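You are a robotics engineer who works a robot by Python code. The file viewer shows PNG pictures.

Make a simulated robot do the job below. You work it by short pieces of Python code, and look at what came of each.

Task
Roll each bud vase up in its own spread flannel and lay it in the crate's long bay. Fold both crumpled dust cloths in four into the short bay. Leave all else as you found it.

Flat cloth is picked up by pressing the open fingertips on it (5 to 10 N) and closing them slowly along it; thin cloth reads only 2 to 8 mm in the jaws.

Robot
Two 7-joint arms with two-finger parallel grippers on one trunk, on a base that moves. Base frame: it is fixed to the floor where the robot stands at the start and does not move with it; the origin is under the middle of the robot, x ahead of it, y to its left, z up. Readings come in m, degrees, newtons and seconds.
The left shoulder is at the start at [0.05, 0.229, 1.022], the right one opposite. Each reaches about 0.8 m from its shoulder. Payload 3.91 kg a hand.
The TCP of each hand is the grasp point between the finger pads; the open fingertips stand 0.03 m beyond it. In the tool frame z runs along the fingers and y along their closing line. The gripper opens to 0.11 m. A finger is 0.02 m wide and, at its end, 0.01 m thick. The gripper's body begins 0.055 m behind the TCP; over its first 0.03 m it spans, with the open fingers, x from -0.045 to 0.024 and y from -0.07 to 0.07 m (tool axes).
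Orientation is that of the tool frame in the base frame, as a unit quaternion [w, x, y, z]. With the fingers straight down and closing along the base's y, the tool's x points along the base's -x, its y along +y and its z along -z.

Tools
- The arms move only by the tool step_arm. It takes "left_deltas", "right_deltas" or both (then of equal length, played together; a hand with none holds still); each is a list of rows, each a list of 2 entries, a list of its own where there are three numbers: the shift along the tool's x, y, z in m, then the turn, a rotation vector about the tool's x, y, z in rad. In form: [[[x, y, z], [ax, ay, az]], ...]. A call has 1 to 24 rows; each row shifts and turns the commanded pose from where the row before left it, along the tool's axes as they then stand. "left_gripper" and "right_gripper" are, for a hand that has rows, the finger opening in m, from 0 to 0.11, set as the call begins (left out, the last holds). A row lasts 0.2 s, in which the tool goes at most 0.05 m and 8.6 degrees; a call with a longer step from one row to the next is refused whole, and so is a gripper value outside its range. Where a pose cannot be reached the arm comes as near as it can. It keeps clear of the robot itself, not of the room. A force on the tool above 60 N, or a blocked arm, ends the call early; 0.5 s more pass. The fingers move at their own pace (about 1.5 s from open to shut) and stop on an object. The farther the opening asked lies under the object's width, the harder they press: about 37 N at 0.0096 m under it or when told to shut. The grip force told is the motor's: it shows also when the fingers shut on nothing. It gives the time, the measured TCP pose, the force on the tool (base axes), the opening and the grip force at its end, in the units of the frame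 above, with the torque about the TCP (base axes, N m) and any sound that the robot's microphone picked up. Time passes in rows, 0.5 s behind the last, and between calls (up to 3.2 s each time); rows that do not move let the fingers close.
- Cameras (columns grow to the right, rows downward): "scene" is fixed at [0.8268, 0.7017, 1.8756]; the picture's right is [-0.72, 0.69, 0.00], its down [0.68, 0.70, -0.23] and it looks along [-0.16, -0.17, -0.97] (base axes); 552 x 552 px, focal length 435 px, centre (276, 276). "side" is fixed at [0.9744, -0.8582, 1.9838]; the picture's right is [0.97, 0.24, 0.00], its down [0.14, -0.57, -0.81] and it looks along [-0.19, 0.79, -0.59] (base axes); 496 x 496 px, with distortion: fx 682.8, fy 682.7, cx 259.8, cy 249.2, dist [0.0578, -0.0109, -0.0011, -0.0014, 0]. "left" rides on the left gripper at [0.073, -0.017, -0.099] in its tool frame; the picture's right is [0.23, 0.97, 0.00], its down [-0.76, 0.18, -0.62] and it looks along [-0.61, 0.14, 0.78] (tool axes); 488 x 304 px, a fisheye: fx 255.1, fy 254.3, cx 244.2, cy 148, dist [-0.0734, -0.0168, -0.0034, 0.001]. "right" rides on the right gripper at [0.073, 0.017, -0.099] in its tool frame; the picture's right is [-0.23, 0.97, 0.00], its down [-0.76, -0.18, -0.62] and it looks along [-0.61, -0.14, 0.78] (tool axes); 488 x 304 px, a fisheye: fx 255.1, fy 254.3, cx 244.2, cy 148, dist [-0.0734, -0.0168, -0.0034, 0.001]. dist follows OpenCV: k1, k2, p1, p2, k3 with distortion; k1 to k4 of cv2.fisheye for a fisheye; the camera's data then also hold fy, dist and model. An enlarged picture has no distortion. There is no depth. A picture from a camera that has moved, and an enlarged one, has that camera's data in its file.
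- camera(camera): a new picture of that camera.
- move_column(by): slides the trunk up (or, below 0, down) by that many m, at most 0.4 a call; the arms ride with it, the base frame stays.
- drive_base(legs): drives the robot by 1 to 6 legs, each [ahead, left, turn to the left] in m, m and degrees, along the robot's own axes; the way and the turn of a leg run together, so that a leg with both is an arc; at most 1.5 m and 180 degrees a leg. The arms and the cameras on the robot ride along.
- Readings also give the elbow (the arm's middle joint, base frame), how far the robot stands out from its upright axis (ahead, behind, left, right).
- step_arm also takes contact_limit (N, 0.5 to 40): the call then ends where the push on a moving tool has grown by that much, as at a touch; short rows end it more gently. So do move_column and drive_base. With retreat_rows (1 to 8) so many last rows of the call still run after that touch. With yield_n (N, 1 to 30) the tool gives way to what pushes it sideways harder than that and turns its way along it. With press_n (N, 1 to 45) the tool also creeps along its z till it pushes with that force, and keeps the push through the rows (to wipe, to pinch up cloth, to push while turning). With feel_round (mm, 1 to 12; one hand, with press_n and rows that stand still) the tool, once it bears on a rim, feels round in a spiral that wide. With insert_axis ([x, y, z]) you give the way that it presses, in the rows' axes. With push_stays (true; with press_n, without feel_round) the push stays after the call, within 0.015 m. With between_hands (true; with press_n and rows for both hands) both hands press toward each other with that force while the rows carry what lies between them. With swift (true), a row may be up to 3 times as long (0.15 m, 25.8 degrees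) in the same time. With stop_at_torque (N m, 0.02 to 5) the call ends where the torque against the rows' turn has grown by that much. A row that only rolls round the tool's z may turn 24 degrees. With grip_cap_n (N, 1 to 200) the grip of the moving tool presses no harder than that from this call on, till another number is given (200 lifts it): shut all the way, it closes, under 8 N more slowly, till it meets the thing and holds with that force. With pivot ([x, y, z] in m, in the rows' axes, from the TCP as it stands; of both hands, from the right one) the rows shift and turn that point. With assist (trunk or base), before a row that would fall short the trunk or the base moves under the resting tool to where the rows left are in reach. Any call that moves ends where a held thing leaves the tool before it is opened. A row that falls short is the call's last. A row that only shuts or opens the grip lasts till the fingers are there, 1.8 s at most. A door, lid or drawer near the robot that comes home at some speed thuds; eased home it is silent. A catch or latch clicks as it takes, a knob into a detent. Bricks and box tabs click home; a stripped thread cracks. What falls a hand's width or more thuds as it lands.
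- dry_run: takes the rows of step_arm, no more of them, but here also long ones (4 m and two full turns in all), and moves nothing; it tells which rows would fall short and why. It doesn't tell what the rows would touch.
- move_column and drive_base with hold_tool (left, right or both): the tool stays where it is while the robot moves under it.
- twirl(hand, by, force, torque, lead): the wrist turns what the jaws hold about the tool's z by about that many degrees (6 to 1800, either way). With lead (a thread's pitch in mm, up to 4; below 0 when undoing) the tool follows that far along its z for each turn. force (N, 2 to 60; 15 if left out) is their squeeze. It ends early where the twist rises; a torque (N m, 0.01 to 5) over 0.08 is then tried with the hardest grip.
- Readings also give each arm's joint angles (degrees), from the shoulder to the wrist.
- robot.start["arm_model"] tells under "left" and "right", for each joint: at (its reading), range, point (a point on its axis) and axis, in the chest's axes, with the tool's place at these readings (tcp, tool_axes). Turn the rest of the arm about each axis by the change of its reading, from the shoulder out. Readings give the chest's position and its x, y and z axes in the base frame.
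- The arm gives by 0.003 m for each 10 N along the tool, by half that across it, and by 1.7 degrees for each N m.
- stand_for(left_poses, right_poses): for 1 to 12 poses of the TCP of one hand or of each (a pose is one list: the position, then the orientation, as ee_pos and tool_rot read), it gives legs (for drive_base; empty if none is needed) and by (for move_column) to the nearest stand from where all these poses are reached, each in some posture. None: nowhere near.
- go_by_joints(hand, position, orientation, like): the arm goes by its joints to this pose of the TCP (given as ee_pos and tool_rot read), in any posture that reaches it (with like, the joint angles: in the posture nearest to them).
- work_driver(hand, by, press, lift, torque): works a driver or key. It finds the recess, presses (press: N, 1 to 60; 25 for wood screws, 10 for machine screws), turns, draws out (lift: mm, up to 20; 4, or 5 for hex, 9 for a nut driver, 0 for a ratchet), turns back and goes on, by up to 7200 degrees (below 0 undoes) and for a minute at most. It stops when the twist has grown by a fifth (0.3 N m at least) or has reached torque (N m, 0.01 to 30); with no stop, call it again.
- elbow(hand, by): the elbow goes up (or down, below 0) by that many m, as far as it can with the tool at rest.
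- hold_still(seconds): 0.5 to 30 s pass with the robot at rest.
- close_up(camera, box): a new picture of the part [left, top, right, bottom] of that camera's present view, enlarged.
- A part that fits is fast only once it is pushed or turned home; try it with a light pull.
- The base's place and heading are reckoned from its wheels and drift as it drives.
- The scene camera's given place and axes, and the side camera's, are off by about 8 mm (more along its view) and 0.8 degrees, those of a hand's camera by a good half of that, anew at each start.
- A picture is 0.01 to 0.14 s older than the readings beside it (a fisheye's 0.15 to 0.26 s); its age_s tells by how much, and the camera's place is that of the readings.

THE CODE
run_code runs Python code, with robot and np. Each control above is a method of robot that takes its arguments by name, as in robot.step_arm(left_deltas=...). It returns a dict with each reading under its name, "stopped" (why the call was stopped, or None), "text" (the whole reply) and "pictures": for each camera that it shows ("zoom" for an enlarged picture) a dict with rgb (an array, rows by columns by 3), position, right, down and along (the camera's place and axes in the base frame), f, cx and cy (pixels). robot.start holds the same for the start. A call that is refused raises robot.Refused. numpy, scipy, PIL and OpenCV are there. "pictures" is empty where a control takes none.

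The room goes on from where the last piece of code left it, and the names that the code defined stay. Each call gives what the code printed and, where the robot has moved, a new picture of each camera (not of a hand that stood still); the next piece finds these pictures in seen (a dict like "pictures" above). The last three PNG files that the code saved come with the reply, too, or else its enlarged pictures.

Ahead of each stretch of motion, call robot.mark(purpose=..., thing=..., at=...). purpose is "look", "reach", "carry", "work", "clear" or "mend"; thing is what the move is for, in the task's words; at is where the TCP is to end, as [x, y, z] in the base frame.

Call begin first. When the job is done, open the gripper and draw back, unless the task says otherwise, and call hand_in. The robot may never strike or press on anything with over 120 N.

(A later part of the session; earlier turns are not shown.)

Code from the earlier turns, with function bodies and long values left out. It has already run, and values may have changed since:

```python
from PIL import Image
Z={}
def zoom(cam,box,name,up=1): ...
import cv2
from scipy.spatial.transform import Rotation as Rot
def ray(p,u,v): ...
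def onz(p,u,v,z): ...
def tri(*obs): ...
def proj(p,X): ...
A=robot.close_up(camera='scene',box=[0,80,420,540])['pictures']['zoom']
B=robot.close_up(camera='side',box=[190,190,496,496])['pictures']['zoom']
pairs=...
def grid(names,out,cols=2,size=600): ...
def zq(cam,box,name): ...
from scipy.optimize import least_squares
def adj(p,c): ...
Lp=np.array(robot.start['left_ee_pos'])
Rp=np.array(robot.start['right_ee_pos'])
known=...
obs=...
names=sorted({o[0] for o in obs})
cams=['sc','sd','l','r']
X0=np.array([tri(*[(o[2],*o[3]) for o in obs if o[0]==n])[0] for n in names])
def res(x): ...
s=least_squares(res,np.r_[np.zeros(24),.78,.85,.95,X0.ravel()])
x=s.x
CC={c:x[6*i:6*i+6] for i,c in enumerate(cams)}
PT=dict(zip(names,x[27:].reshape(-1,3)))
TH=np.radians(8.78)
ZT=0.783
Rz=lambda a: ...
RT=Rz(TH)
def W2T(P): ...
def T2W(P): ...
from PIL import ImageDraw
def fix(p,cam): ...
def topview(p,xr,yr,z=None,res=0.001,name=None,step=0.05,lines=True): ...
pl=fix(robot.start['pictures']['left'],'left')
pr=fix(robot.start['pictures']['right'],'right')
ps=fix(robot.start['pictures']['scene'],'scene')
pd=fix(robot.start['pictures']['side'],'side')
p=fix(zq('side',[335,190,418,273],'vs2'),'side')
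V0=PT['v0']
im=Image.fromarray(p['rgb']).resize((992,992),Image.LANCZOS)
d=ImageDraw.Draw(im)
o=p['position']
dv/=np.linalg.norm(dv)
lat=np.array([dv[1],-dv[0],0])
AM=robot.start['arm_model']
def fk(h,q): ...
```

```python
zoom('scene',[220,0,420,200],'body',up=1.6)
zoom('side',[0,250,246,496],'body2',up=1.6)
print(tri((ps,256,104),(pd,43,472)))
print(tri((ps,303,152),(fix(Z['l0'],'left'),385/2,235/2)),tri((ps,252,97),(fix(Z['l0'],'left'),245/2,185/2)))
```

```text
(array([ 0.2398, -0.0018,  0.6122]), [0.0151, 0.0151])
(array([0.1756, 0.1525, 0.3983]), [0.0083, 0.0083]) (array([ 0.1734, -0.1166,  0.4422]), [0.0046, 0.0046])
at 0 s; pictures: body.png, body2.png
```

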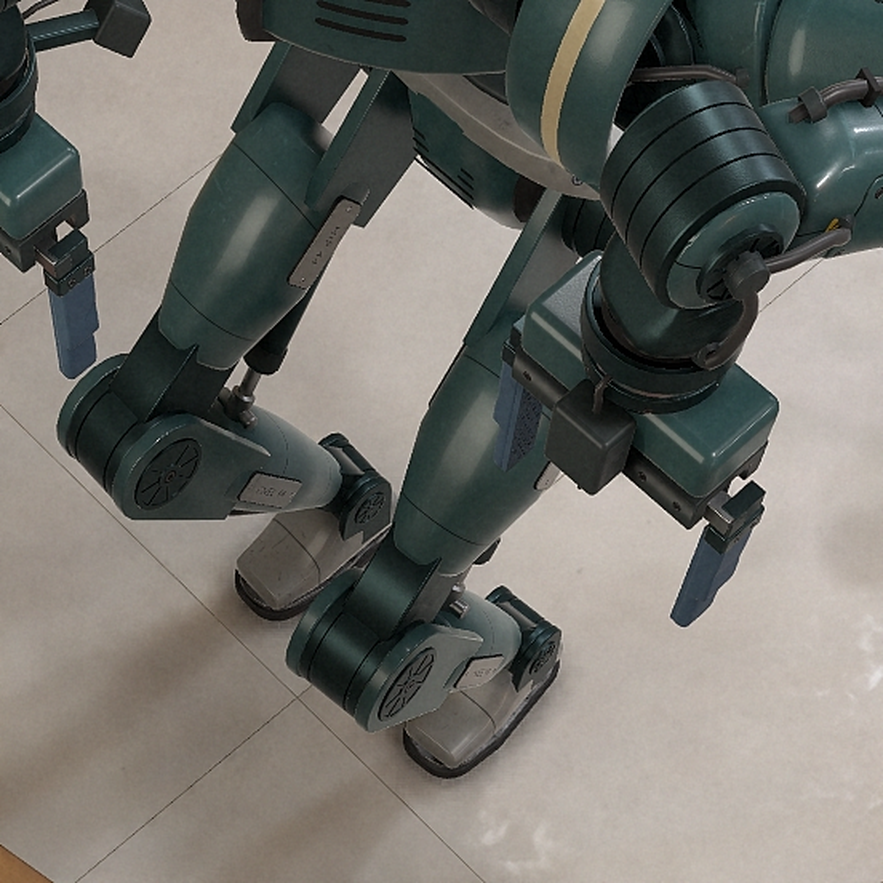

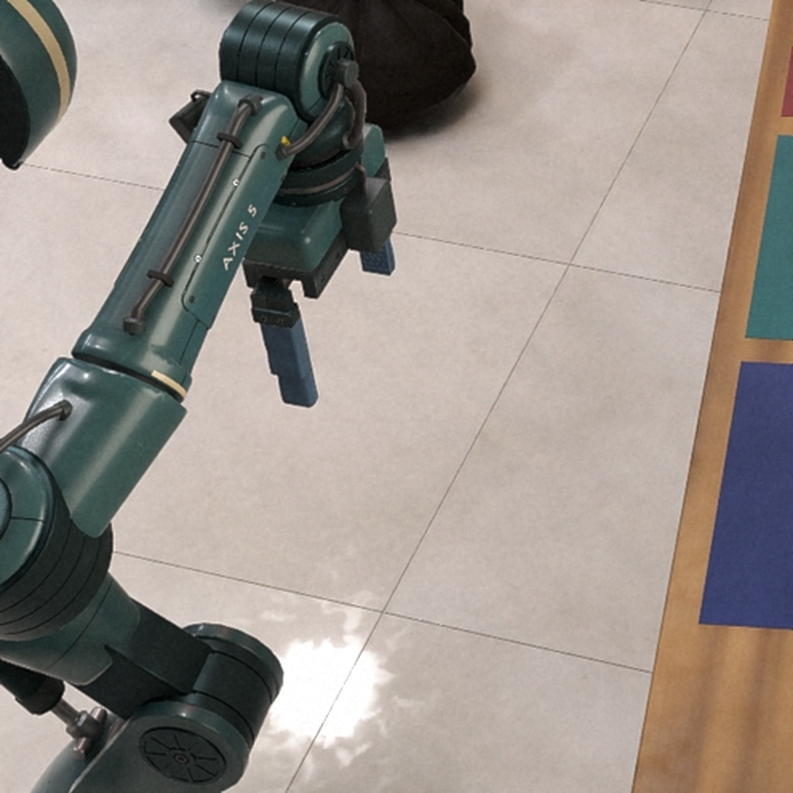

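```python
R0=np.diag([-1.,1,-1])
Rx=lambda a:Rot.from_euler('x',a,degrees=True).as_matrix()
Ry=lambda a:Rot.from_euler('y',a,degrees=True).as_matrix()
Rzd=lambda a:Rot.from_euler('z',a,degrees=True).as_matrix()
def ori(yaw=0,lean=0,side=0):
    # lean>0: hand leans toward the robot (fingers point ahead); side>0: hand leans to the left
    return Ry(-lean)@Rx(-side)@Rzd(yaw)@R0
def fkj(h,q):
    m=AM[h];R=np.eye(3);t=np.zeros(3);pts=[];ax=[]
    for i in range(7):
        a=AX[h][i];p0=PP[h][i]
        pts.append(R@p0+t);ax.append(R@a)
        th=np.radians(q[i]-m['at'][i]);K=np.array([[0,-a[2],a[1]],[a[2],0,-a[0]],[-a[1],a[0],0]])
        Ri=np.eye(3)+np.sin(th)*K+(1-np.cos(th))*K@K
        t=t+R@(p0-Ri@p0);R=R@Ri
    P=R@np.array(m['tcp'])+t
    J=np.array([np.r_[np.cross(a,P-p),a*0.2] for a,p in zip(ax,pts)]).T
    return P,R@TA[h],pts,J
AX={h:[np.array(a)/np.linalg.norm(a) for a in AM[h]['axis']] for h in AM};PP={h:np.array(AM[h]['point']) for h in AM}
TA={h:Rot.from_matrix(np.array(AM[h]['tool_axes']).T).as_matrix() for h in AM}
def ik(h,P,R,q0,it=120):
    rg=np.array(AM[h]['range']);q=np.array(q0,float);mid=rg.mean(1);half=(rg[:,1]-rg[:,0])/2
    for k in range(it):
        p,r,pts,J=fkj(h,q)
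        e=np.r_[P-p,0.2*Rot.from_matrix(R@r.T).as_rotvec()]
        Ji=J.T@np.linalg.inv(J@J.T+1e-4*np.eye(6))
        u=(q-mid)/half;g=-0.25*u**5 if k<it-15 else 0*u
        dq=Ji@e+(np.eye(7)-Ji@J)@g
        dq*=min(1,0.25/np.abs(dq).max()) if np.abs(dq).max()>0 else 1
        q=np.clip(q+np.degrees(dq),rg[:,0],rg[:,1])
    p,r,pts,J=fkj(h,q);e=np.r_[P-p,0.2*Rot.from_matrix(R@r.T).as_rotvec()]
    return q,np.linalg.norm(e),np.minimum(q-rg[:,0],rg[:,1]-q).min(),pts[3]
def test(h,P,R,base,q0=None,lab=''):
    c=np.array([base[0],base[1],base[2]]);Rb=Rzd(base[3] if len(base)>3 else 0)
    q0=[40,50,-30,80,90,-70,0] if q0 is None else q0
    if h=='left' and q0==[40,50,-30,80,90,-70,0]: q0=[40,60,0,80,110,-70,0]
    q,e,m,el=ik(h,Rb.T@(np.array(P)-c),Rb.T@R,q0)
    print('%-22s %s err %.3f margin %3.0f q'%(lab,h[0],e,m),np.round(q),'elbow',np.round(Rb@el+c,2));return q
for base in[(0.41,0.44,1.14),]:
    print(base)
    test('left',[.985,.669,.865],ori(0,60),base,lab='v0')
    test('left',[1.1,.56,.865],ori(0,60),base,lab='v2')
    test('left',[.80,.60,.82],ori(90,0,30),base,lab='lay red')
    test('left',[.80,.33,.82],ori(90,0,30),base,lab='lay teal')
    for yw in(90,-90):
        test('left',[.92,.675,.813],ori(yw),base,lab='pinch red %d'%yw)
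        test('left',[.92,.41,.813],ori(yw),base,lab='pinch teal %d'%yw)
    test('right',[.92,.515,.813],ori(90),base,lab='pinch red')
    test('right',[.92,.245,.813],ori(90),base,lab='pinch teal')
    for h in('left','right'):
      for ln in(-35,45):
        test(h,[.8,.6,.82],ori(90,ln),base,lab='turn red %d'%ln)
        test(h,[.8,.33,.82],ori(90,ln),base,lab='turn teal %d'%ln)
      for ln in(20,35,45):
        test(h,[1.145,.343,.83],ori(90,ln),base,lab='far slot %d'%ln)
```

```text
(0.41, 0.44, 1.14)
v0                     l err 0.000 margin  39 q [ 21.  33. -31. 105.   3. -56.  42.] elbow [0.57 0.83 0.9 ]
v2                     l err 0.000 margin  39 q [ 48.  16. -53.  71.   0. -51.  54.] elbow [0.69 0.74 0.95]
lay red                l err 0.000 margin  32 q [ 33.  52. -50. 112.  79. -72. 134.] elbow [0.58 0.9  0.98]
lay teal               l err 0.000 margin  21 q [ 29.  -2. -46.  94.  39. -90. 146.] elbow [0.62 0.64 0.88]
pinch red 90           l err 0.000 margin  31 q [ 66.  41. -78.  84.  72. -84. 132.] elbow [0.69 0.86 1.04]
pinch teal 90          l err 0.000 margin  24 q [ 65.   1. -74.  61.  61. -90. 147.] elbow [0.74 0.65 1.01]
pinch red -90          l err 0.000 margin  35 q [ 70.  42. -86.  84.  76. -80. -47.] elbow [0.69 0.86 1.06]
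pinch teal -90         l err 0.000 margin  25 q [ 73.   2. -90.  61.  75. -82. -29.] elbow [0.76 0.66 1.05]
pinch red              r err 0.000 margin  16 q [ 73.  -7. -88.  51.  74. -82. -31.] elbow [0.75 0.27 1.05]
pinch teal             r err 0.000 margin  35 q [ 72.  37. -87.  84.  76. -80. -42.] elbow [0.71 0.04 1.06]
turn red -35           l err 0.000 margin  23 q [  78.   32. -103.   83.  109.  -92.  140.] elbow [0.73 0.82 1.08]
turn teal -35          l err 0.000 margin   8 q [ 71. -15. -92.  41. 105. -97. 147.] elbow [0.74 0.57 1.04]
turn red 45            l err 0.000 margin  12 q [-13.   6. -19. 132. -13. -75. 109.] elbow [0.41 0.7  0.84]
turn teal 45           l err 0.000 margin   6 q [  6. -17. -55.  96. -40. -85. 138.] elbow [0.5  0.56 0.85]
far slot 20            l err 0.114 margin   0 q [ 75. -23. -47.   2.  24. -56. 125.] elbow [0.73 0.53 1.08]
far slot 35            l err 0.092 margin   0 q [ 72. -23. -42.   4.   7. -45. 133.] elbow [0.73 0.54 1.07]
far slot 45            l err 0.091 margin   2 q [ 64. -21. -24.  16. -20. -45. 136.] elbow [0.72 0.55 1.03]
turn red -35           r err 0.094 margin   0 q [  69.  -23.  -84.   15.   94. -101.  -42.] elbow [0.72 0.35 1.04]
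turn teal -35          r err 0.000 margin  21 q [ 75.  25. -98.  80. 107. -94. -35.] elbow [0.74 0.1  1.06]
turn red 45            r err 0.000 margin   9 q [ 38. -14. -81.  85.  -9. -97. -10.] elbow [0.64 0.3  0.91]
turn teal 45           r err 0.000 margin  16 q [ 16.  31. -57. 128.  -9. -88. -28.] elbow [0.55 0.06 0.88]
far slot 20            r err 0.034 margin   2 q [ 76. -10. -72.   4.  62. -57. -74.] elbow [0.75 0.29 1.07]
far slot 35            r err 0.000 margin  11 q [ 72.  -7. -66.  13.  46. -46. -64.] elbow [0.75 0.27 1.06]
far slot 45            r err 0.000 margin  26 q [ 66.   3. -68.  36.  30. -45. -46.] elbow [0.75 0.21 1.02]
at 0 s; pictures: none, as the robot has not moved
```

```python
from scipy.spatial.transform import Slerp
from scipy.ndimage import gaussian_filter1d
S=dict(robot.start)
G=np.array([0.,0.,0.,TH])   # table frame -> reported frame: shift xyz, heading
OFF={'left':np.zeros(3),'right':np.zeros(3)}  # true minus told, table axes
def T2B(P): return (Rz(G[3])@np.array(P,float).T).T+G[:3]
def B2T(P): return (Rz(G[3]).T@(np.array(P,float)-G[:3]).T).T
def qR(q): return Rot.from_quat([q[1],q[2],q[3],q[0]]).as_matrix()
def Rq(R): q=Rot.from_matrix(R).as_quat();return [q[3],q[0],q[1],q[2]]
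def pose(h): return B2T(S[h+'_ee_pos'])+OFF[h],Rz(G[3]).T@qR(S[h+'_tool_rot'])
def upd(r,show=True):
    S.update({k:v for k,v in r.items() if k!='pictures'})
    if show: status(r)
    return r
def status(r=None):
    r=r or S
    print('t=%.1f stopped=%s'%(S['clock'],r.get('stopped')))
    for h in('left','right'):
        P,R=pose(h);F=Rz(G[3]).T@np.array(S[h+'_ft_force'])
        print(' ',h[0],P,'z',np.round(R[:,2],2),'x',np.round(R[:,0],2),'gap %.4f grip %.0f'%(S[h+'_finger_gap'],S[h+'_finger_force']),'F',np.round(F,1),'q',np.round(S[h+'_joint angles']).astype(int))
    for l in r.get('text','').split('\n'):
        if not any(l.startswith(k) for k in('clock','left_','right_','trunk','robot x','stands','chest')) and l.strip(): print('  >',l)
def dense(start,wps,v=0.04,w=7.5,rnd=0.6):
    # returns poses sampled evenly in 'row time'; a waypoint may carry its own speed
    Ps=[np.array(start[0],float)];Rs=[start[1]];ts=[0]
    for wp in wps:
        P=np.array(wp[0],float);R=Rs[-1] if len(wp)<2 or wp[1] is None else wp[1];vv=wp[2] if len(wp)>2 else v
        dt=max(np.linalg.norm(P-Ps[-1])/vv,np.degrees(Rot.from_matrix(R@Rs[-1].T).magnitude())/w,1e-3)
        Ps.append(P);Rs.append(R);ts.append(ts[-1]+dt)
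    ts=np.array(ts);Ps=np.array(Ps);sl=Slerp(ts,Rot.from_matrix(Rs))
    pad=rnd*1.6;t=np.linspace(-pad-3*rnd,ts[-1]+pad+3*rnd,int((ts[-1]+2*pad+6*rnd)*20)+2);tc=np.clip(t,0,ts[-1])
    P=np.stack([np.interp(tc,ts,Ps[:,i]) for i in range(3)],1);Q=sl(tc).as_quat()
    for i in range(1,len(Q)):
        if Q[i]@Q[i-1]<0:Q[i]*=-1
    if rnd>0:
        sg=rnd/(t[1]-t[0]);P=gaussian_filter1d(P,sg,axis=0,mode='nearest');Q=gaussian_filter1d(Q,sg,axis=0,mode='nearest')
    m=(t>=-pad)&(t<=ts[-1]+pad);P=P[m];Q=Q[m];P[0]=Ps[0];P[-1]=Ps[-1];Q[-1]=Rot.from_matrix(Rs[-1]).as_quat()
    return P,Q,ts[-1]+2*pad
def sample(D,n):
    P,Q,_=D;idx=np.round(np.linspace(0,len(P)-1,n+1)).astype(int)[1:]
    return [(P[i],Rot.from_quat(Q[i]).as_matrix()) for i in idx]
def torows(start,poses):
    P,R=start;rows=[]
    for p,r in poses:
        rows.append([[float(a) for a in R.T@(p-P)],[float(a) for a in Rot.from_matrix(R.T@r).as_rotvec()]]);P,R=p,r
    return rows
def plan(left=None,right=None,v=0.04,w=7.5,rnd=0.6,n=None,start=None):
    W={h:x for h,x in(('left',left),('right',right)) if x is not None}
    st={h:(start or {}).get(h) or pose(h) for h in W}
    D={h:dense(st[h],W[h],v,w,rnd) for h in W}
    n=n or max(1,int(np.ceil(max(d[2] for d in D.values()))))
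    return {h:torows(st[h],sample(D[h],n)) for h in W}
def dry(rows):
    n=len(next(iter(rows.values())));print('rows',n)
    rr={}
    for h,x in rows.items():
        if n>24:
            P,R=np.zeros(3),np.eye(3);ps=[]
            for a,b in x: P=P+R@np.array(a);R=R@Rot.from_rotvec(b).as_matrix();ps.append((P,R))
            x=torows((np.zeros(3),np.eye(3)),[ps[i] for i in np.round(np.linspace(0,n-1,24)).astype(int)])
        rr[h+'_deltas']=x
    r=robot.dry_run(**rr);print(r['text']);return r
def run(rows,lg=None,rg=None,show=True,**kw):
    n=len(next(iter(rows.values())));k=int(np.ceil(n/24));ed=np.round(np.linspace(0,n,k+1)).astype(int)
    for a,b in zip(ed[:-1],ed[1:]):
        args={h+'_deltas':x[a:b] for h,x in rows.items()}
        if lg is not None:args['left_gripper']=lg
        if rg is not None:args['right_gripper']=rg
        r=upd(robot.step_arm(**args,**kw),show=False)
        if r['stopped']:break
    if show:status(r)
    return r
def mark(purpose,thing,at): robot.mark(purpose=purpose,thing=thing,at=[float(a) for a in T2B(at)])
def basepose():
    b=S['robot x, y, heading'];P=B2T([b[0],b[1],0]);return P[0],P[1],b[2]-np.degrees(G[3])
def leg_to(x,y,hd):
    bx,by,bh=basepose();d=Rzd(bh).T@np.array([x-bx,y-by,0]);a=np.radians(hd-bh)
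    if abs(a)>1e-4:
        M=np.array([[np.sin(a),-(1-np.cos(a))],[1-np.cos(a),np.sin(a)]])/a;d=np.linalg.solve(M,d[:2])
    return [float(d[0]),float(d[1]),float(hd-bh)]
base=(0.39,0.455,1.14,5)
test('right',[.905,.515,.813],ori(90),base,lab='pinch red');test('left',[.905,.675,.813],ori(90),base,lab='pinch red')
test('left',[.8,.6,.82],ori(90,45),base,lab='turn');test('left',[.8,.6,.82],ori(90,-35),base,lab='turn');test('left',[.985,.669,.865],ori(0,60),base,lab='v0')
print(basepose(),leg_to(0.39,0.455,5))
mark('reach','bud vase',[.985,.669,.865])
r=upd(robot.move_column(by=0.12));print(S['stands out'],S['chest position'],S['robot x, y, heading'])
```

```text
pinch red              r err 0.000 margin  27 q [ 73.   4. -89.  61.  75. -82. -26.] elbow [0.76 0.26 1.05]
pinch red              l err 0.000 margin  31 q [ 68.  31. -81.  76.  72. -84. 130.] elbow [0.66 0.85 1.04]
turn                   l err 0.000 margin  20 q [ -5.   4. -26. 124. -14. -76. 110.] elbow [0.41 0.7  0.83]
turn                   l err 0.000 margin  19 q [  78.   19. -102.   70.  110.  -96.  135.] elbow [0.7  0.8  1.07]
v0                     l err 0.000 margin  48 q [ 32.  26. -40.  96.   3. -55.  43.] elbow [0.57 0.83 0.91]
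(np.float64(0.005437103051682656), np.float64(0.001791064042792203), np.float64(-8.68)) [0.3706926083741828, 0.46643012375220344, 13.68]
t=2.0 stopped=None
  l [0.3828 0.3651 1.1995] z [ 0.    0.01 -1.  ] x [-0.99  0.15  0.  ] gap 0.1101 grip 0 F [ 0.2 -0.1  0.1] q [   8  118   17  103  124 -106   20]
  r [0.4142 0.004  1.1247] z [ 0.    0.01 -1.  ] x [-0.99  0.15 -0.  ] gap 0.1101 grip 0 F [-0.  -0.3  0. ] q [  96   -2  -65   79   92 -115   83]
[0.46, 0.3, 0.57, 0.3] [0.0001, 0.0001, 1.1433] [0.0051, 0.0026, 0.1]
at 2 s; pictures: scene, right, left, side
```

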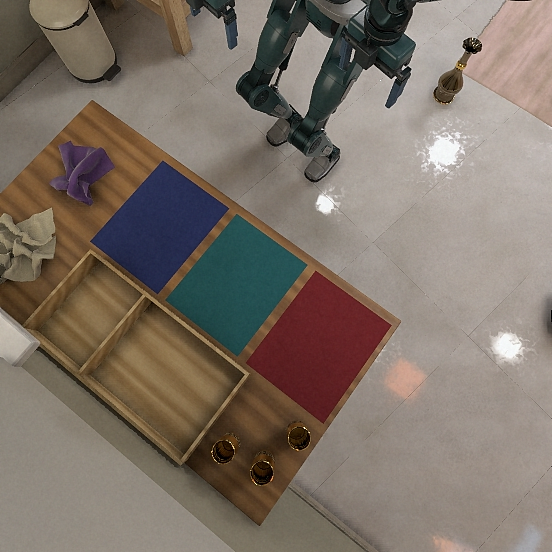

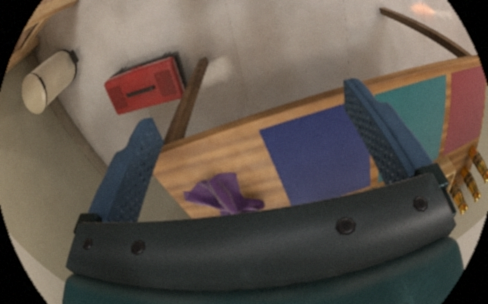

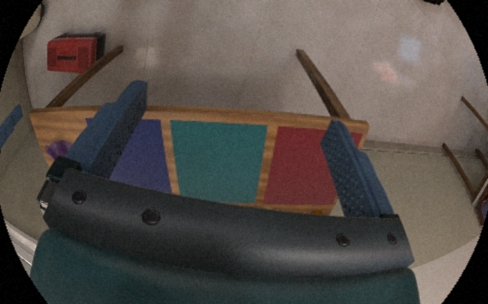

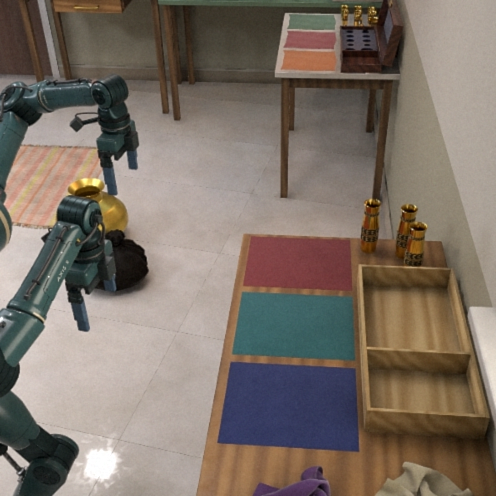

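```python
LOG=[]
def snap(h,box=None):
    p=robot.camera(camera=h)['pictures'][h] if box is None else robot.close_up(camera=h,box=box)['pictures']['zoom']
    p=dict(p);p['h']=h;p['tcp']=np.array(S[h+'_ee_pos']);p['R']=qR(S[h+'_tool_rot']);p['gap']=S[h+'_finger_gap'];p['clock']=S['clock'];return p
CAL0=[snap('left'),snap('right'),snap('left',[30,70,400,250]),snap('right',[130,60,440,230])]
print('floor vase',W2T(onz(ps,445,95,0)),'sack',W2T(onz(pd,120,280,0)),'pot',W2T(onz(pd,90,240,0)))
bp=(0.0,0.0,-8.78)
r=upd(robot.drive_base(legs=[leg_to(0.39,0.455,5)]));print(basepose(),S['stands out'],S['chest position'])
```

```text
floor vase [-0.6667  0.3957  0.    ] sack [-0.0549  1.4369  0.    ] pot [-0.2851  1.744   0.    ]
t=6.9 stopped=None
  l [0.6784 0.914  1.1999] z [-0.    0.01 -1.  ] x [-1.   -0.09  0.  ] gap 0.1101 grip 0 F [-0.2 -0.1  0.1] q [   8  118   17  102  124 -106   20]
  r [0.7963 0.5717 1.1253] z [ 0.    0.01 -1.  ] x [-1.  -0.1 -0. ] gap 0.1101 grip 0 F [ 0.1 -0.   0.1] q [  96   -2  -65   79   92 -115   83]
(np.float64(0.3941585758390787), np.float64(0.46933509041249977), np.float64(5.220000000000001)) [0.46, 0.3, 0.57, 0.3] [0.3197, 0.5219, 1.1434]
at 7 s; pictures: scene, right, left, side, 030_zoom.png, 031_zoom.png
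```

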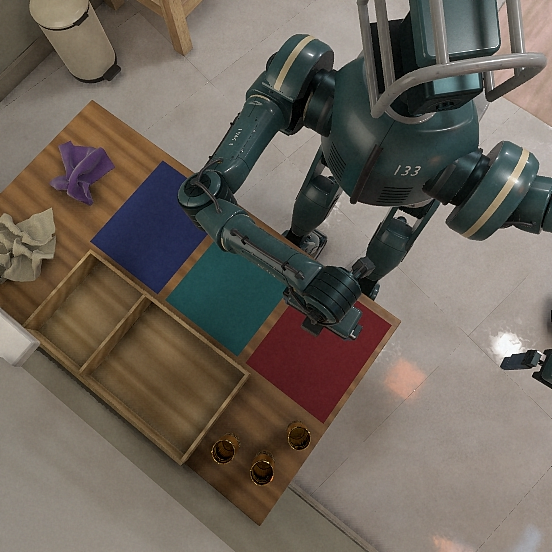

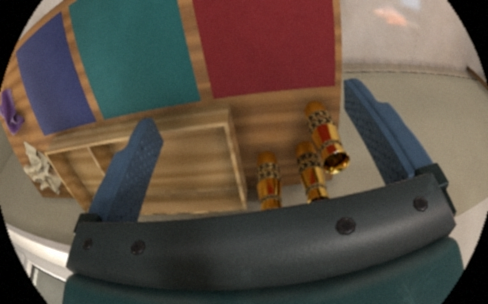

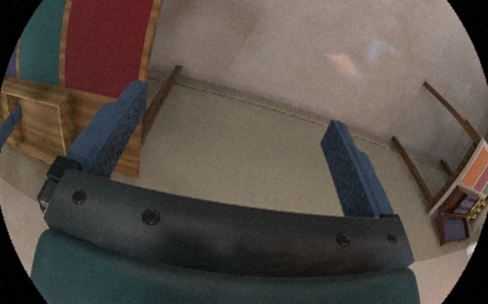

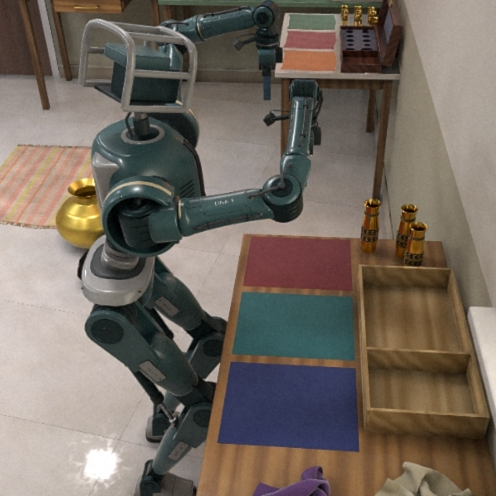

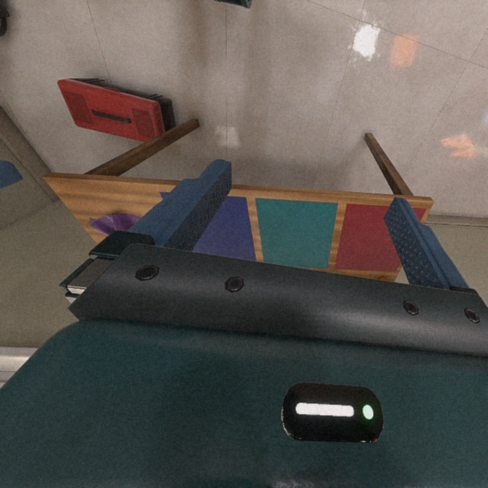

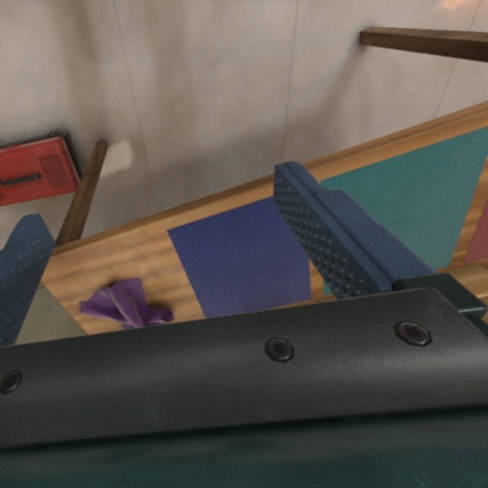

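```python
from scipy.ndimage import map_coordinates
FL={'red':(0.6413,0.9413,0.4735,0.7135),'teal':(0.6410,0.9405,0.2075,0.4468),'blue':(0.6413,0.9410,-0.0575,0.1822)}
def rect(x0,x1,y0,y1,z): c=[(x0,y0,z),(x1,y0,z),(x1,y1,z),(x0,y1,z)];return [(np.array(c[i]),np.array(c[(i+1)%4])) for i in range(4)]
def segs(flan=('red','teal','blue')):
    s=[]
    for f in flan: s+=rect(*FL[f],ZT+0.0005)
    return s
MT={'left':np.zeros(6),'right':np.zeros(6)}
def handcam(p,m=None,g=None,off=None):
    # camera in the table frame's world-aligned axes (so that proj(T2W(P)) works)
    h=p['h'];m=MT[h] if m is None else m;g=p.get('G',G) if g is None else g
    q=adj(p,np.r_[p['R']@m[:3],p['R']@m[3:]]);Rg=RT@Rz(g[3]).T
    q['position']=Rg@(q['position']-g[:3])+(RT@(OFF[h] if off is None else off))
    for k in('right','down','along'):q[k]=Rg@q[k]
    return q
def handmask(p):
    q=adj(p,np.r_[p['R']@MT[p['h']][:3],p['R']@MT[p['h']][3:]]);M=np.zeros(p['rgb'].shape[:2],np.uint8);g=p['gap']/2
    for bx in[(-.012,.012,g-.002,g+.018,-.06,.032),(-.012,.012,-g-.018,-g+.002,-.06,.032),(-.046,.026,-.075,.075,-.10,-.052)]:
        c=np.array([[a,b,cc] for a in np.linspace(bx[0],bx[1],3) for b in np.linspace(bx[2],bx[3],7) for cc in np.linspace(bx[4],bx[5],5)])
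        W=p['tcp']+c@p['R'].T;W=W[(W-q['position'])@q['along']>0.003]
        uv=np.clip(proj(q,W),-3000,3000);cv2.fillConvexPoly(M,cv2.convexHull(uv.astype(np.int32)),1)
    return cv2.dilate(M,np.ones((9,9),np.uint8))
def edges(q,sg,Wd=6,mask=None,thr=6):
    img=cv2.GaussianBlur(q['rgb'].astype(np.float32),(0,0),0.9);out=[];H,Wi=img.shape[:2]
    for a,b in sg:
        L=np.linalg.norm(b-a);d=(b-a)/L
        for t in np.arange(0.015,L-0.012,0.012):
            P=a+d*t
            if (T2W(P)-q['position'])@q['along']<0.02:continue
            u,u2=proj(q,T2W([P,P+d*0.002]));tn=(u2-u)/np.linalg.norm(u2-u);n=np.array([-tn[1],tn[0]])
            if not(Wd+2<u[0]<Wi-Wd-2 and Wd+2<u[1]<H-Wd-2):continue
            if q.get('model')=='fisheye' and np.hypot(u[0]-q['cx'],u[1]-q['cy'])>230:continue
            if mask is not None and mask[int(u[1]),int(u[0])]:continue
            s_=np.arange(-Wd,Wd+.01,.25);pr=0
            for o in(-1,0,1):
                xy=u+o*tn+s_[:,None]*n-.5;pr=pr+np.stack([map_coordinates(img[...,c],[xy[:,1],xy[:,0]],order=1) for c in range(3)],1)/3
            gr=np.linalg.norm(pr[4:]-pr[:-4],axis=1);i=gr.argmax()
            if gr[i]<thr or i in(0,len(gr)-1):continue
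            out.append((P,n,u+n*s_[i+2]))
    return out
def overlay(q,sg,name,up=2,E=None,pts=()):
    I=Image.fromarray(q['rgb']);I=I.resize((I.width*up,I.height*up),Image.LANCZOS);d=ImageDraw.Draw(I)
    for a,b in sg:
        P=T2W(a+(b-a)*np.linspace(0,1,25)[:,None]);P=P[(P-q['position'])@q['along']>0.02]
        if len(P):
            for u,v in proj(q,P)*up:d.ellipse([u-1,v-1,u+1,v+1],fill='yellow')
    for e in E or []:u,v=e[2]*up;d.ellipse([u-1,v-1,u+1,v+1],fill='cyan')
    for P in pts:u,v=proj(q,T2W(P))[0]*up;d.ellipse([u-3,v-3,u+3,v+3],outline='red')
    if name:I.save(name)
    return I
def eres(q,E):
    if not E:return np.zeros(0)
    uv=proj(q,T2W([e[0] for e in E]));return np.array([(u-e[2])@e[1] for u,e in zip(uv,E)])
CAL1=[snap('left'),snap('right'),snap('right',[60,0,360,200]),snap('left',[20,0,180,160])]
G0=np.array([0,0,0,TH])
tips=[]
for h,p,uv,P in[('left',Z['lz1'],(189,104),(.01,-.055,.03)),('left',Z['lz1'],(191,163),(-.01,-.055,.03)),('left',Z['lz2'],(206,157),(.01,.055,.03)),('left',Z['lz2'],(183,199),(-.01,.055,.03)),
  ('right',Z['rz1'],(87,117),(.01,-.055,.03)),('right',Z['rz1'],(115,171),(-.01,-.055,.03))]:
    p=dict(p);p['tcp']=np.array(robot.start[h+'_ee_pos']);p['R']=qR(robot.start[h+'_tool_rot']);tips.append((h,p,uv,P))
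tips+=[('right',CAL0[3],(276,166),(.01,.055,.03)),('right',CAL0[3],(273,198),(-.01,.055,.03))]
def tipres(M):
    r=[]
    for h,p,uv,P in tips:
        q=adj(p,np.r_[p['R']@M[h][:3],p['R']@M[h][3:]]);o,d=ray(q,*uv);r+=list(np.cross(d,p['tcp']+p['R']@np.array(P)-o))
    return np.array(r)
print('tip residual mm',np.round(tipres(MT)*1000,1))
Is=[overlay(handcam(p,g=G0),segs(),None,up=1) for p in CAL0+CAL1]
Gd=Image.new('RGB',(976,1584))
for i,(I,xy) in enumerate(zip(Is,[(0,0),(488,0),(0,304),(488,304),(0,792),(488,792),(488,1096),(0,1096)])):Gd.paste(I,xy)
Gd.save('ov.png')
```

```text
tip residual mm [ 2.6  3.3  0.3  2.4  2.8  0.7 -1.9  3.3  0.9 -1.7  2.5  0.3  0.7 -1.1  1.   1.1 -1.   1.3 -5.7 -0.2 -2.9 -4.8 -2.9 -4. ]
at 7 s; pictures: ov.png
```

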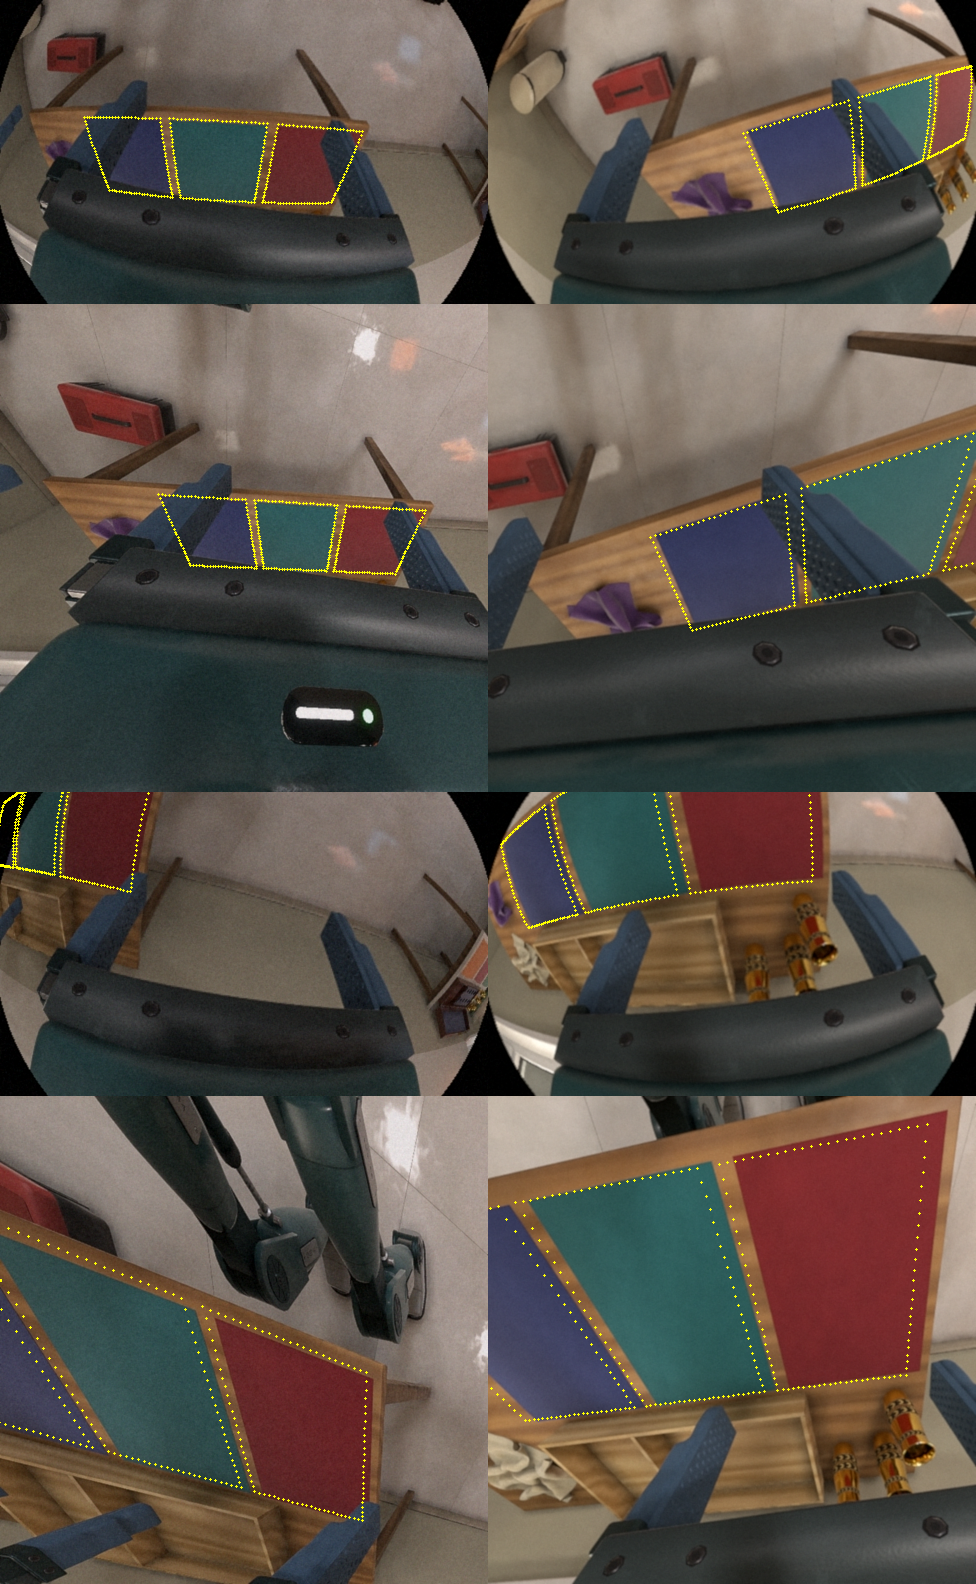

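```python
ALL=[]  # (picture, stand index, edges)
Gs=[G0.copy(),np.array([0,-0.0,0,TH])]
def fitall(free_mount=True):
    ns=len(Gs)
    def unpack(x):
        M={'left':x[:6],'right':x[6:12]};g=[np.array([x[12+3*i],x[13+3*i],x[12+3*ns],TH+x[14+3*i]]) for i in range(ns)]
        return M,g,x[13+3*ns:].reshape(-1,6)
    keys=sorted({(p['h'],p['clock']) for p,i,E in ALL})
    def f(x):
        M,g,D=unpack(x);r=[]
        for p,i,E in ALL:
            q=handcam(p,M[p['h']],g[i],np.zeros(3));d=D[keys.index((p['h'],p['clock']))];q=adj(q,d)
            e=eres(q,E);r+=list(np.arcsinh(e/0.6)/np.sqrt(max(len(E),15)/15))
        r+=list(tipres(M)/0.0012)
        for h in M:r+=list(M[h][:3]/0.004)+list(M[h][3:]/0.008)
        r+=[x[12]/.004,x[13]/.004,x[14]/.006,x[12+3*ns]/.004]
        r+=list((D[:,:3]/0.002).ravel())+list((D[:,3:]/0.003).ravel())
        return np.array(r)
    x0=np.r_[MT['left'],MT['right'],np.concatenate([[g[0],g[1],g[3]-TH] for g in Gs]),Gs[0][2],np.zeros(6*len(keys))]
    s=least_squares(f,x0,x_scale=0.003);M,g,D=unpack(s.x)
    MT.update({h:M[h].copy() for h in M});Gs[:]=g
    print('cost',s.cost,MT,Gs);return dict(zip(keys,D))
# rough start from two corners picked by eye
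q=handcam(CAL1[2],g=G0);print(W2T(onz(q,947-488,1110-1096,ZT)),W2T(onz(q,921-488,1371-1096,ZT)),W2T(onz(q,712-488,1162-1096,ZT)))
Gs[1][:3]=RT@np.array([-0.003,0.014,0])
for Wd in(7,4,3):
    ALL[:]=[(p,i,edges(handcam(p,g=Gs[i]),segs(),Wd,handmask(p))) for i,C in enumerate((CAL0,CAL1)) for p in C]
    D=fitall()
print(D);print('tip',np.round(tipres(MT)*1000,1))
Is=[overlay(handcam(p,g=Gs[i]),segs(),None,up=1,E=E) for p,i,E in ALL]
Gd=Image.new('RGB',(976,1584))
for i,(I,xy) in enumerate(zip(Is,[(0,0),(488,0),(0,304),(488,304),(0,792),(488,792),(488,1096),(0,1096)])):Gd.paste(I,xy)
Gd.save('ov.png')
```

```text
[0.6335 0.7339 0.783 ] [0.9372 0.7401 0.783 ] [0.6383 0.4655 0.783 ]
cost 58.16106853811126 {'left': array([0.0005, 0.002 , 0.0045, 0.0057, 0.003 , 0.0005]), 'right': array([-0.0048, -0.0029,  0.0071,  0.0046, -0.0058,  0.0015])} [array([ 0.0006,  0.0013, -0.0033,  0.1541]), array([ 0.0112,  0.0055, -0.0033,  0.1667])]
cost 23.704534015220702 {'left': array([ 0.0006,  0.002 ,  0.0045,  0.0056,  0.0026, -0.0001]), 'right': array([-0.0047, -0.0029,  0.0073,  0.0048, -0.0069,  0.0016])} [array([ 0.0006,  0.0016, -0.0031,  0.1538]), array([ 0.0113,  0.0059, -0.0031,  0.1667])]
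cost 24.517254638194583 {'left': array([ 0.0005,  0.002 ,  0.0045,  0.0055,  0.0027, -0.0001]), 'right': array([-0.0047, -0.0029,  0.0072,  0.0046, -0.0067,  0.0016])} [array([ 0.0006,  0.0016, -0.0031,  0.154 ]), array([ 0.0113,  0.0058, -0.0031,  0.1667])]
{('left', 2.0): array([-0.0003,  0.0007, -0.0001,  0.0008,  0.0004,  0.0006]), ('left', 6.9): array([-0.0007,  0.0017,  0.0008, -0.0009, -0.0003,  0.    ]), ('right', 2.0): array([ 0.0001, -0.0011,  0.0003, -0.0008, -0.0006, -0.0006]), ('right', 6.9): array([ 0.0007, -0.0017, -0.0001, -0.0008, -0.0005,  0.0001])}
tip [ 0.3  0.6 -0.   0.2 -0.3  0.2 -0.6  0.5 -0.  -0.5 -0.7 -0.7  0.6  0.6 -0.1  1.  -0.1  0.7 -0.6  1.5  0.2  0.  -1.9 -0.7]
at 7 s; pictures: ov.png
```

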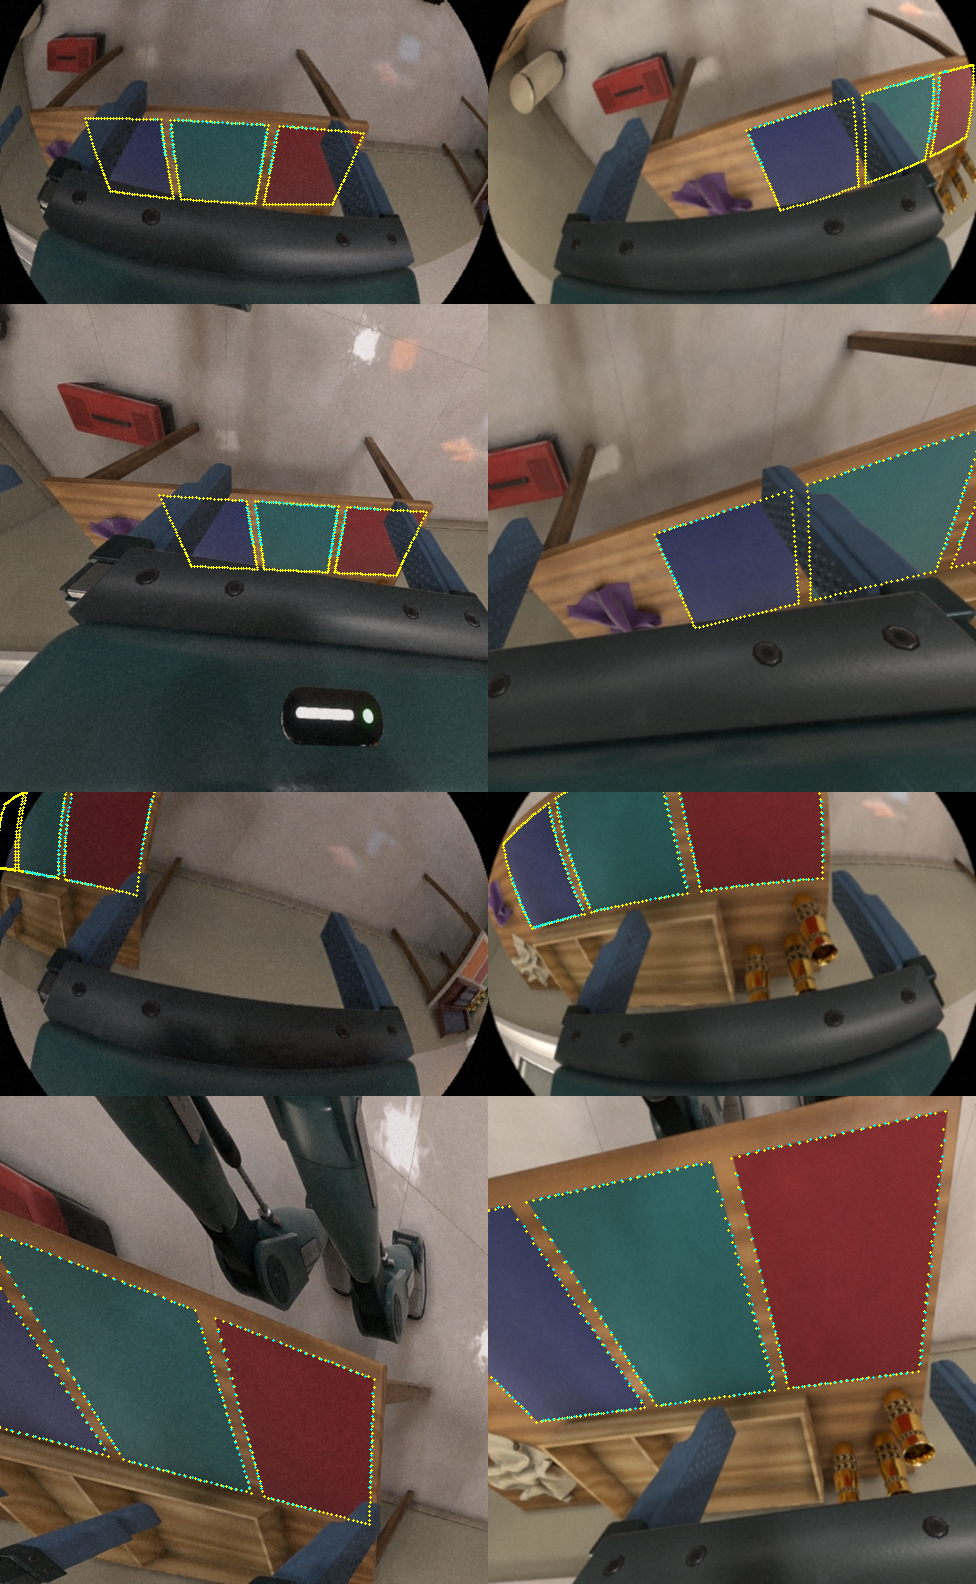

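```python
G[:]=Gs[1]
VP={k:W2T(PT[k])[:2] for k in('v0','v1','v2')}
HG=0.072
def vgrasp(xy,yaw=0,back=0.0):
    R=ori(0,60);R=Rzd(yaw)@R;C=np.array([xy[0],xy[1],ZT+HG]);return C-(0.010+back)*R[:,2],R
Pp,Rg=vgrasp(VP['v0'],0,0.075)
rows=plan(left=[(Pp+[-0.05,0.03,0.07],ori(0,50)),(Pp,Rg)],right=[([0.86,0.40,0.96],ori(90))])
dry(rows)
```

```text
rows 14
left hand would fall short: row 13, 14 (row 13: joint 1, 2 at its end (1 is at the shoulder); short by 0.017 m and 2.0 degrees; another posture of the arm reaches the last pose; with assist the robot looks for a place from which the rows are in reach)
at 7 s; pictures: scene, side
```

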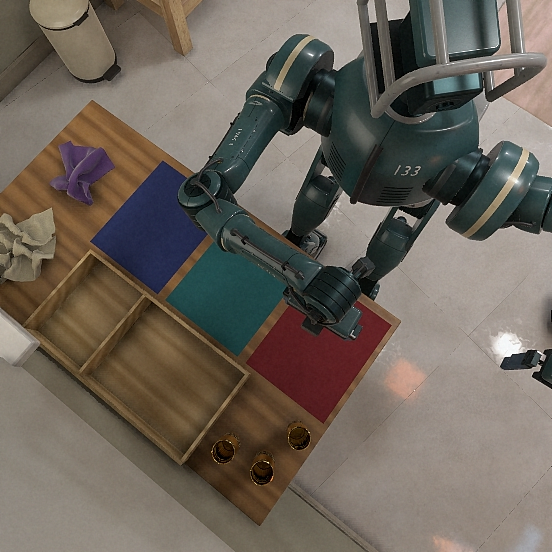

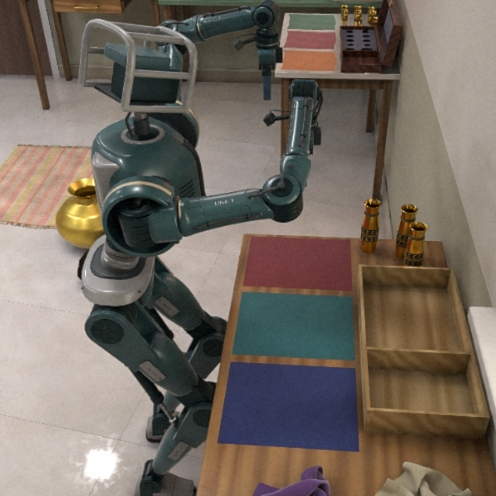

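```python
def chest():
    return B2T(S['chest position']),Rz(G[3]).T@np.array(S['chest axes']).T
def ikT(h,P,R,q0=None):
    c,Rc=chest();q,e,m,el=ik(h,Rc.T@(np.array(P)-c),Rc.T@R,S[h+'_joint angles'] if q0 is None else q0);return q,e,m,Rc@el+c
def jpath(h,q1,q0=None,n=9):
    c,Rc=chest();q0=np.array(S[h+'_joint angles'] if q0 is None else q0)
    for t in np.linspace(0,1,n):
        P,R,pts,_=fkj(h,q0+(q1-q0)*t);print(np.round(Rc@P+c,3),'z',np.round(Rc@R[:,2],2),'elb',np.round(Rc@pts[3]+c,2))
q,e,m,el=ikT('left',Pp,Rg,[30,40,-50,105,10,-60,50]);print(q,e,m,el);jpath('left',q);qL=q
print(chest())
```

```text
[ 29.7226  37.4357 -46.0631 113.7513   2.5048 -63.8713  53.2866] 2.600361453459379e-16 30.24867193797931 [0.546  0.8772 0.932 ]
[0.678 0.901 1.204] z [ 0.    0.01 -1.  ] elb [0.4  0.96 1.3 ]
[0.7   0.951 1.141] z [ 0.07  0.06 -1.  ] elb [0.4  0.98 1.25]
[0.724 0.981 1.073] z [ 0.13  0.12 -0.98] elb [0.41 1.   1.19]
[0.752 0.989 1.007] z [ 0.2   0.18 -0.96] elb [0.42 1.   1.14]
[0.786 0.971 0.948] z [ 0.29  0.22 -0.93] elb [0.44 0.99 1.09]
[0.825 0.929 0.903] z [ 0.42  0.24 -0.88] elb [0.46 0.98 1.04]
[0.865 0.862 0.877] z [ 0.57  0.22 -0.8 ] elb [0.49 0.95 0.99]
[0.899 0.773 0.874] z [ 0.73  0.14 -0.67] elb [0.52 0.92 0.96]
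[0.919 0.669 0.897] z [ 0.87 -0.   -0.5 ] elb [0.55 0.88 0.93]
(array([0.3898, 0.4577, 1.1465]), array([[ 0.997 , -0.078 ,  0.    ],
       [ 0.078 ,  0.997 ,  0.0002],
       [-0.0001, -0.0001,  1.    ]]))
at 7 s; pictures: none, as the robot has not moved
```

```python
def byjoints(h,P,R,like):
    return upd(robot.go_by_joints(hand=h,position=[float(a) for a in T2B(np.array(P)-OFF[h])],orientation=[float(a) for a in Rq(Rz(G[3])@R)],like=[float(a) for a in like]))
mark('reach','red flannel',[0.86,0.40,0.96])
run(plan(right=[([0.86,0.40,0.96],ori(90))]),rg=0.036)
Pp,Rg=vgrasp(VP['v0'],0,0.10)
q,e,m,el=ikT('left',Pp,Rg,qL);print(q,el)
mark('reach','bud vase',vgrasp(VP['v0'])[0])
byjoints('left',Pp,Rg,q)
print(S['chest position'],S['left_elbow'])
```

```text
t=10.3 stopped=None
  l [0.6784 0.9008 1.2032] z [-0.    0.01 -1.  ] x [-1.   -0.08  0.  ] gap 0.1101 grip 0 F [-0.1 -0.1 -0.1] q [   8  118   18  102  124 -106   20]
  r [0.86   0.3997 0.9598] z [-0.  0. -1.] x [-0. -1. -0.] gap 0.0362 grip 0 F [ 1.4  1.2 -0.1] q [ 86  29 -84  97  87 -94 -18]
  > right joints allow a turn about the tool's z of: [190.0, -150.0]
[ 27.6694  39.0802 -44.5446 119.5382   2.6582 -67.3601  53.2268] [0.5356 0.8839 0.9318]
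t=13.7 stopped=None
  l [0.8973 0.6679 0.9105] z [ 0.87 -0.   -0.5 ] x [-0.5  -0.   -0.87] gap 0.1101 grip 0 F [-0.8 -0.7  0.3] q [ 31  42 -49 120   3 -67  57]
  r [0.8599 0.4    0.9597] z [-0. -0. -1.] x [-0. -1.  0.] gap 0.0362 grip 0 F [1.6 1.  0.1] q [ 86  29 -85  97  87 -94 -18]
[0.3199, 0.522, 1.1434] [0.399, 0.9778, 0.9432]
at 14 s; pictures: scene, right, left, side
```

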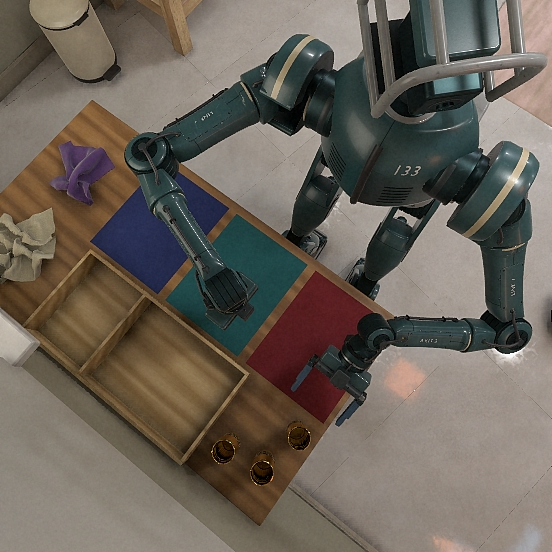

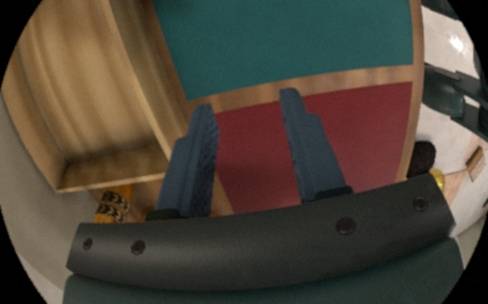

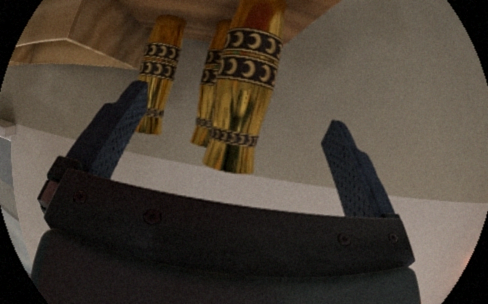

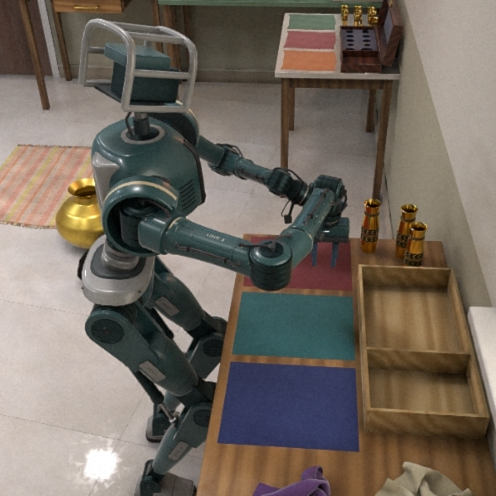

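```python
PROF=[(0,.0225),(.02,.022),(.04,.025),(.06,.0255),(.08,.025),(.10,.023),(.12,.0205),(.14,.020),(.16,.0235)]
def vasepts(q,xy):
    o=W2T(q['position']);d=np.array([xy[0]-o[0],xy[1]-o[1],0]);d/=np.linalg.norm(d);l=np.array([-d[1],d[0],0])
    return [np.array([xy[0],xy[1],ZT+h])+s*r*l for h,r in PROF for s in(-1,1)]
p=snap('left',[130,0,320,190]);q=handcam(p)
overlay(q,[],'ov.png',pts=sum([vasepts(q,VP[k]) for k in VP],[]))
def handpts(h,g=None):
    P,R=pose(h);g=S[h+'_finger_gap']/2
    return [P+R@np.array([a,s*b,.03]) for a in(-.01,.01) for s in(-1,1) for b in(g,g+.01)]
q=fix(zq('scene',[270,345,390,465],'t'),'scene');overlay(q,segs(),'ov2.png',pts=handpts('left'))
p=snap('right');q=handcam(p);overlay(q,segs(),'ov3.png',pts=handpts('right'))
```

```text
at 14 s; pictures: ov.png, ov2.png, ov3.png
```

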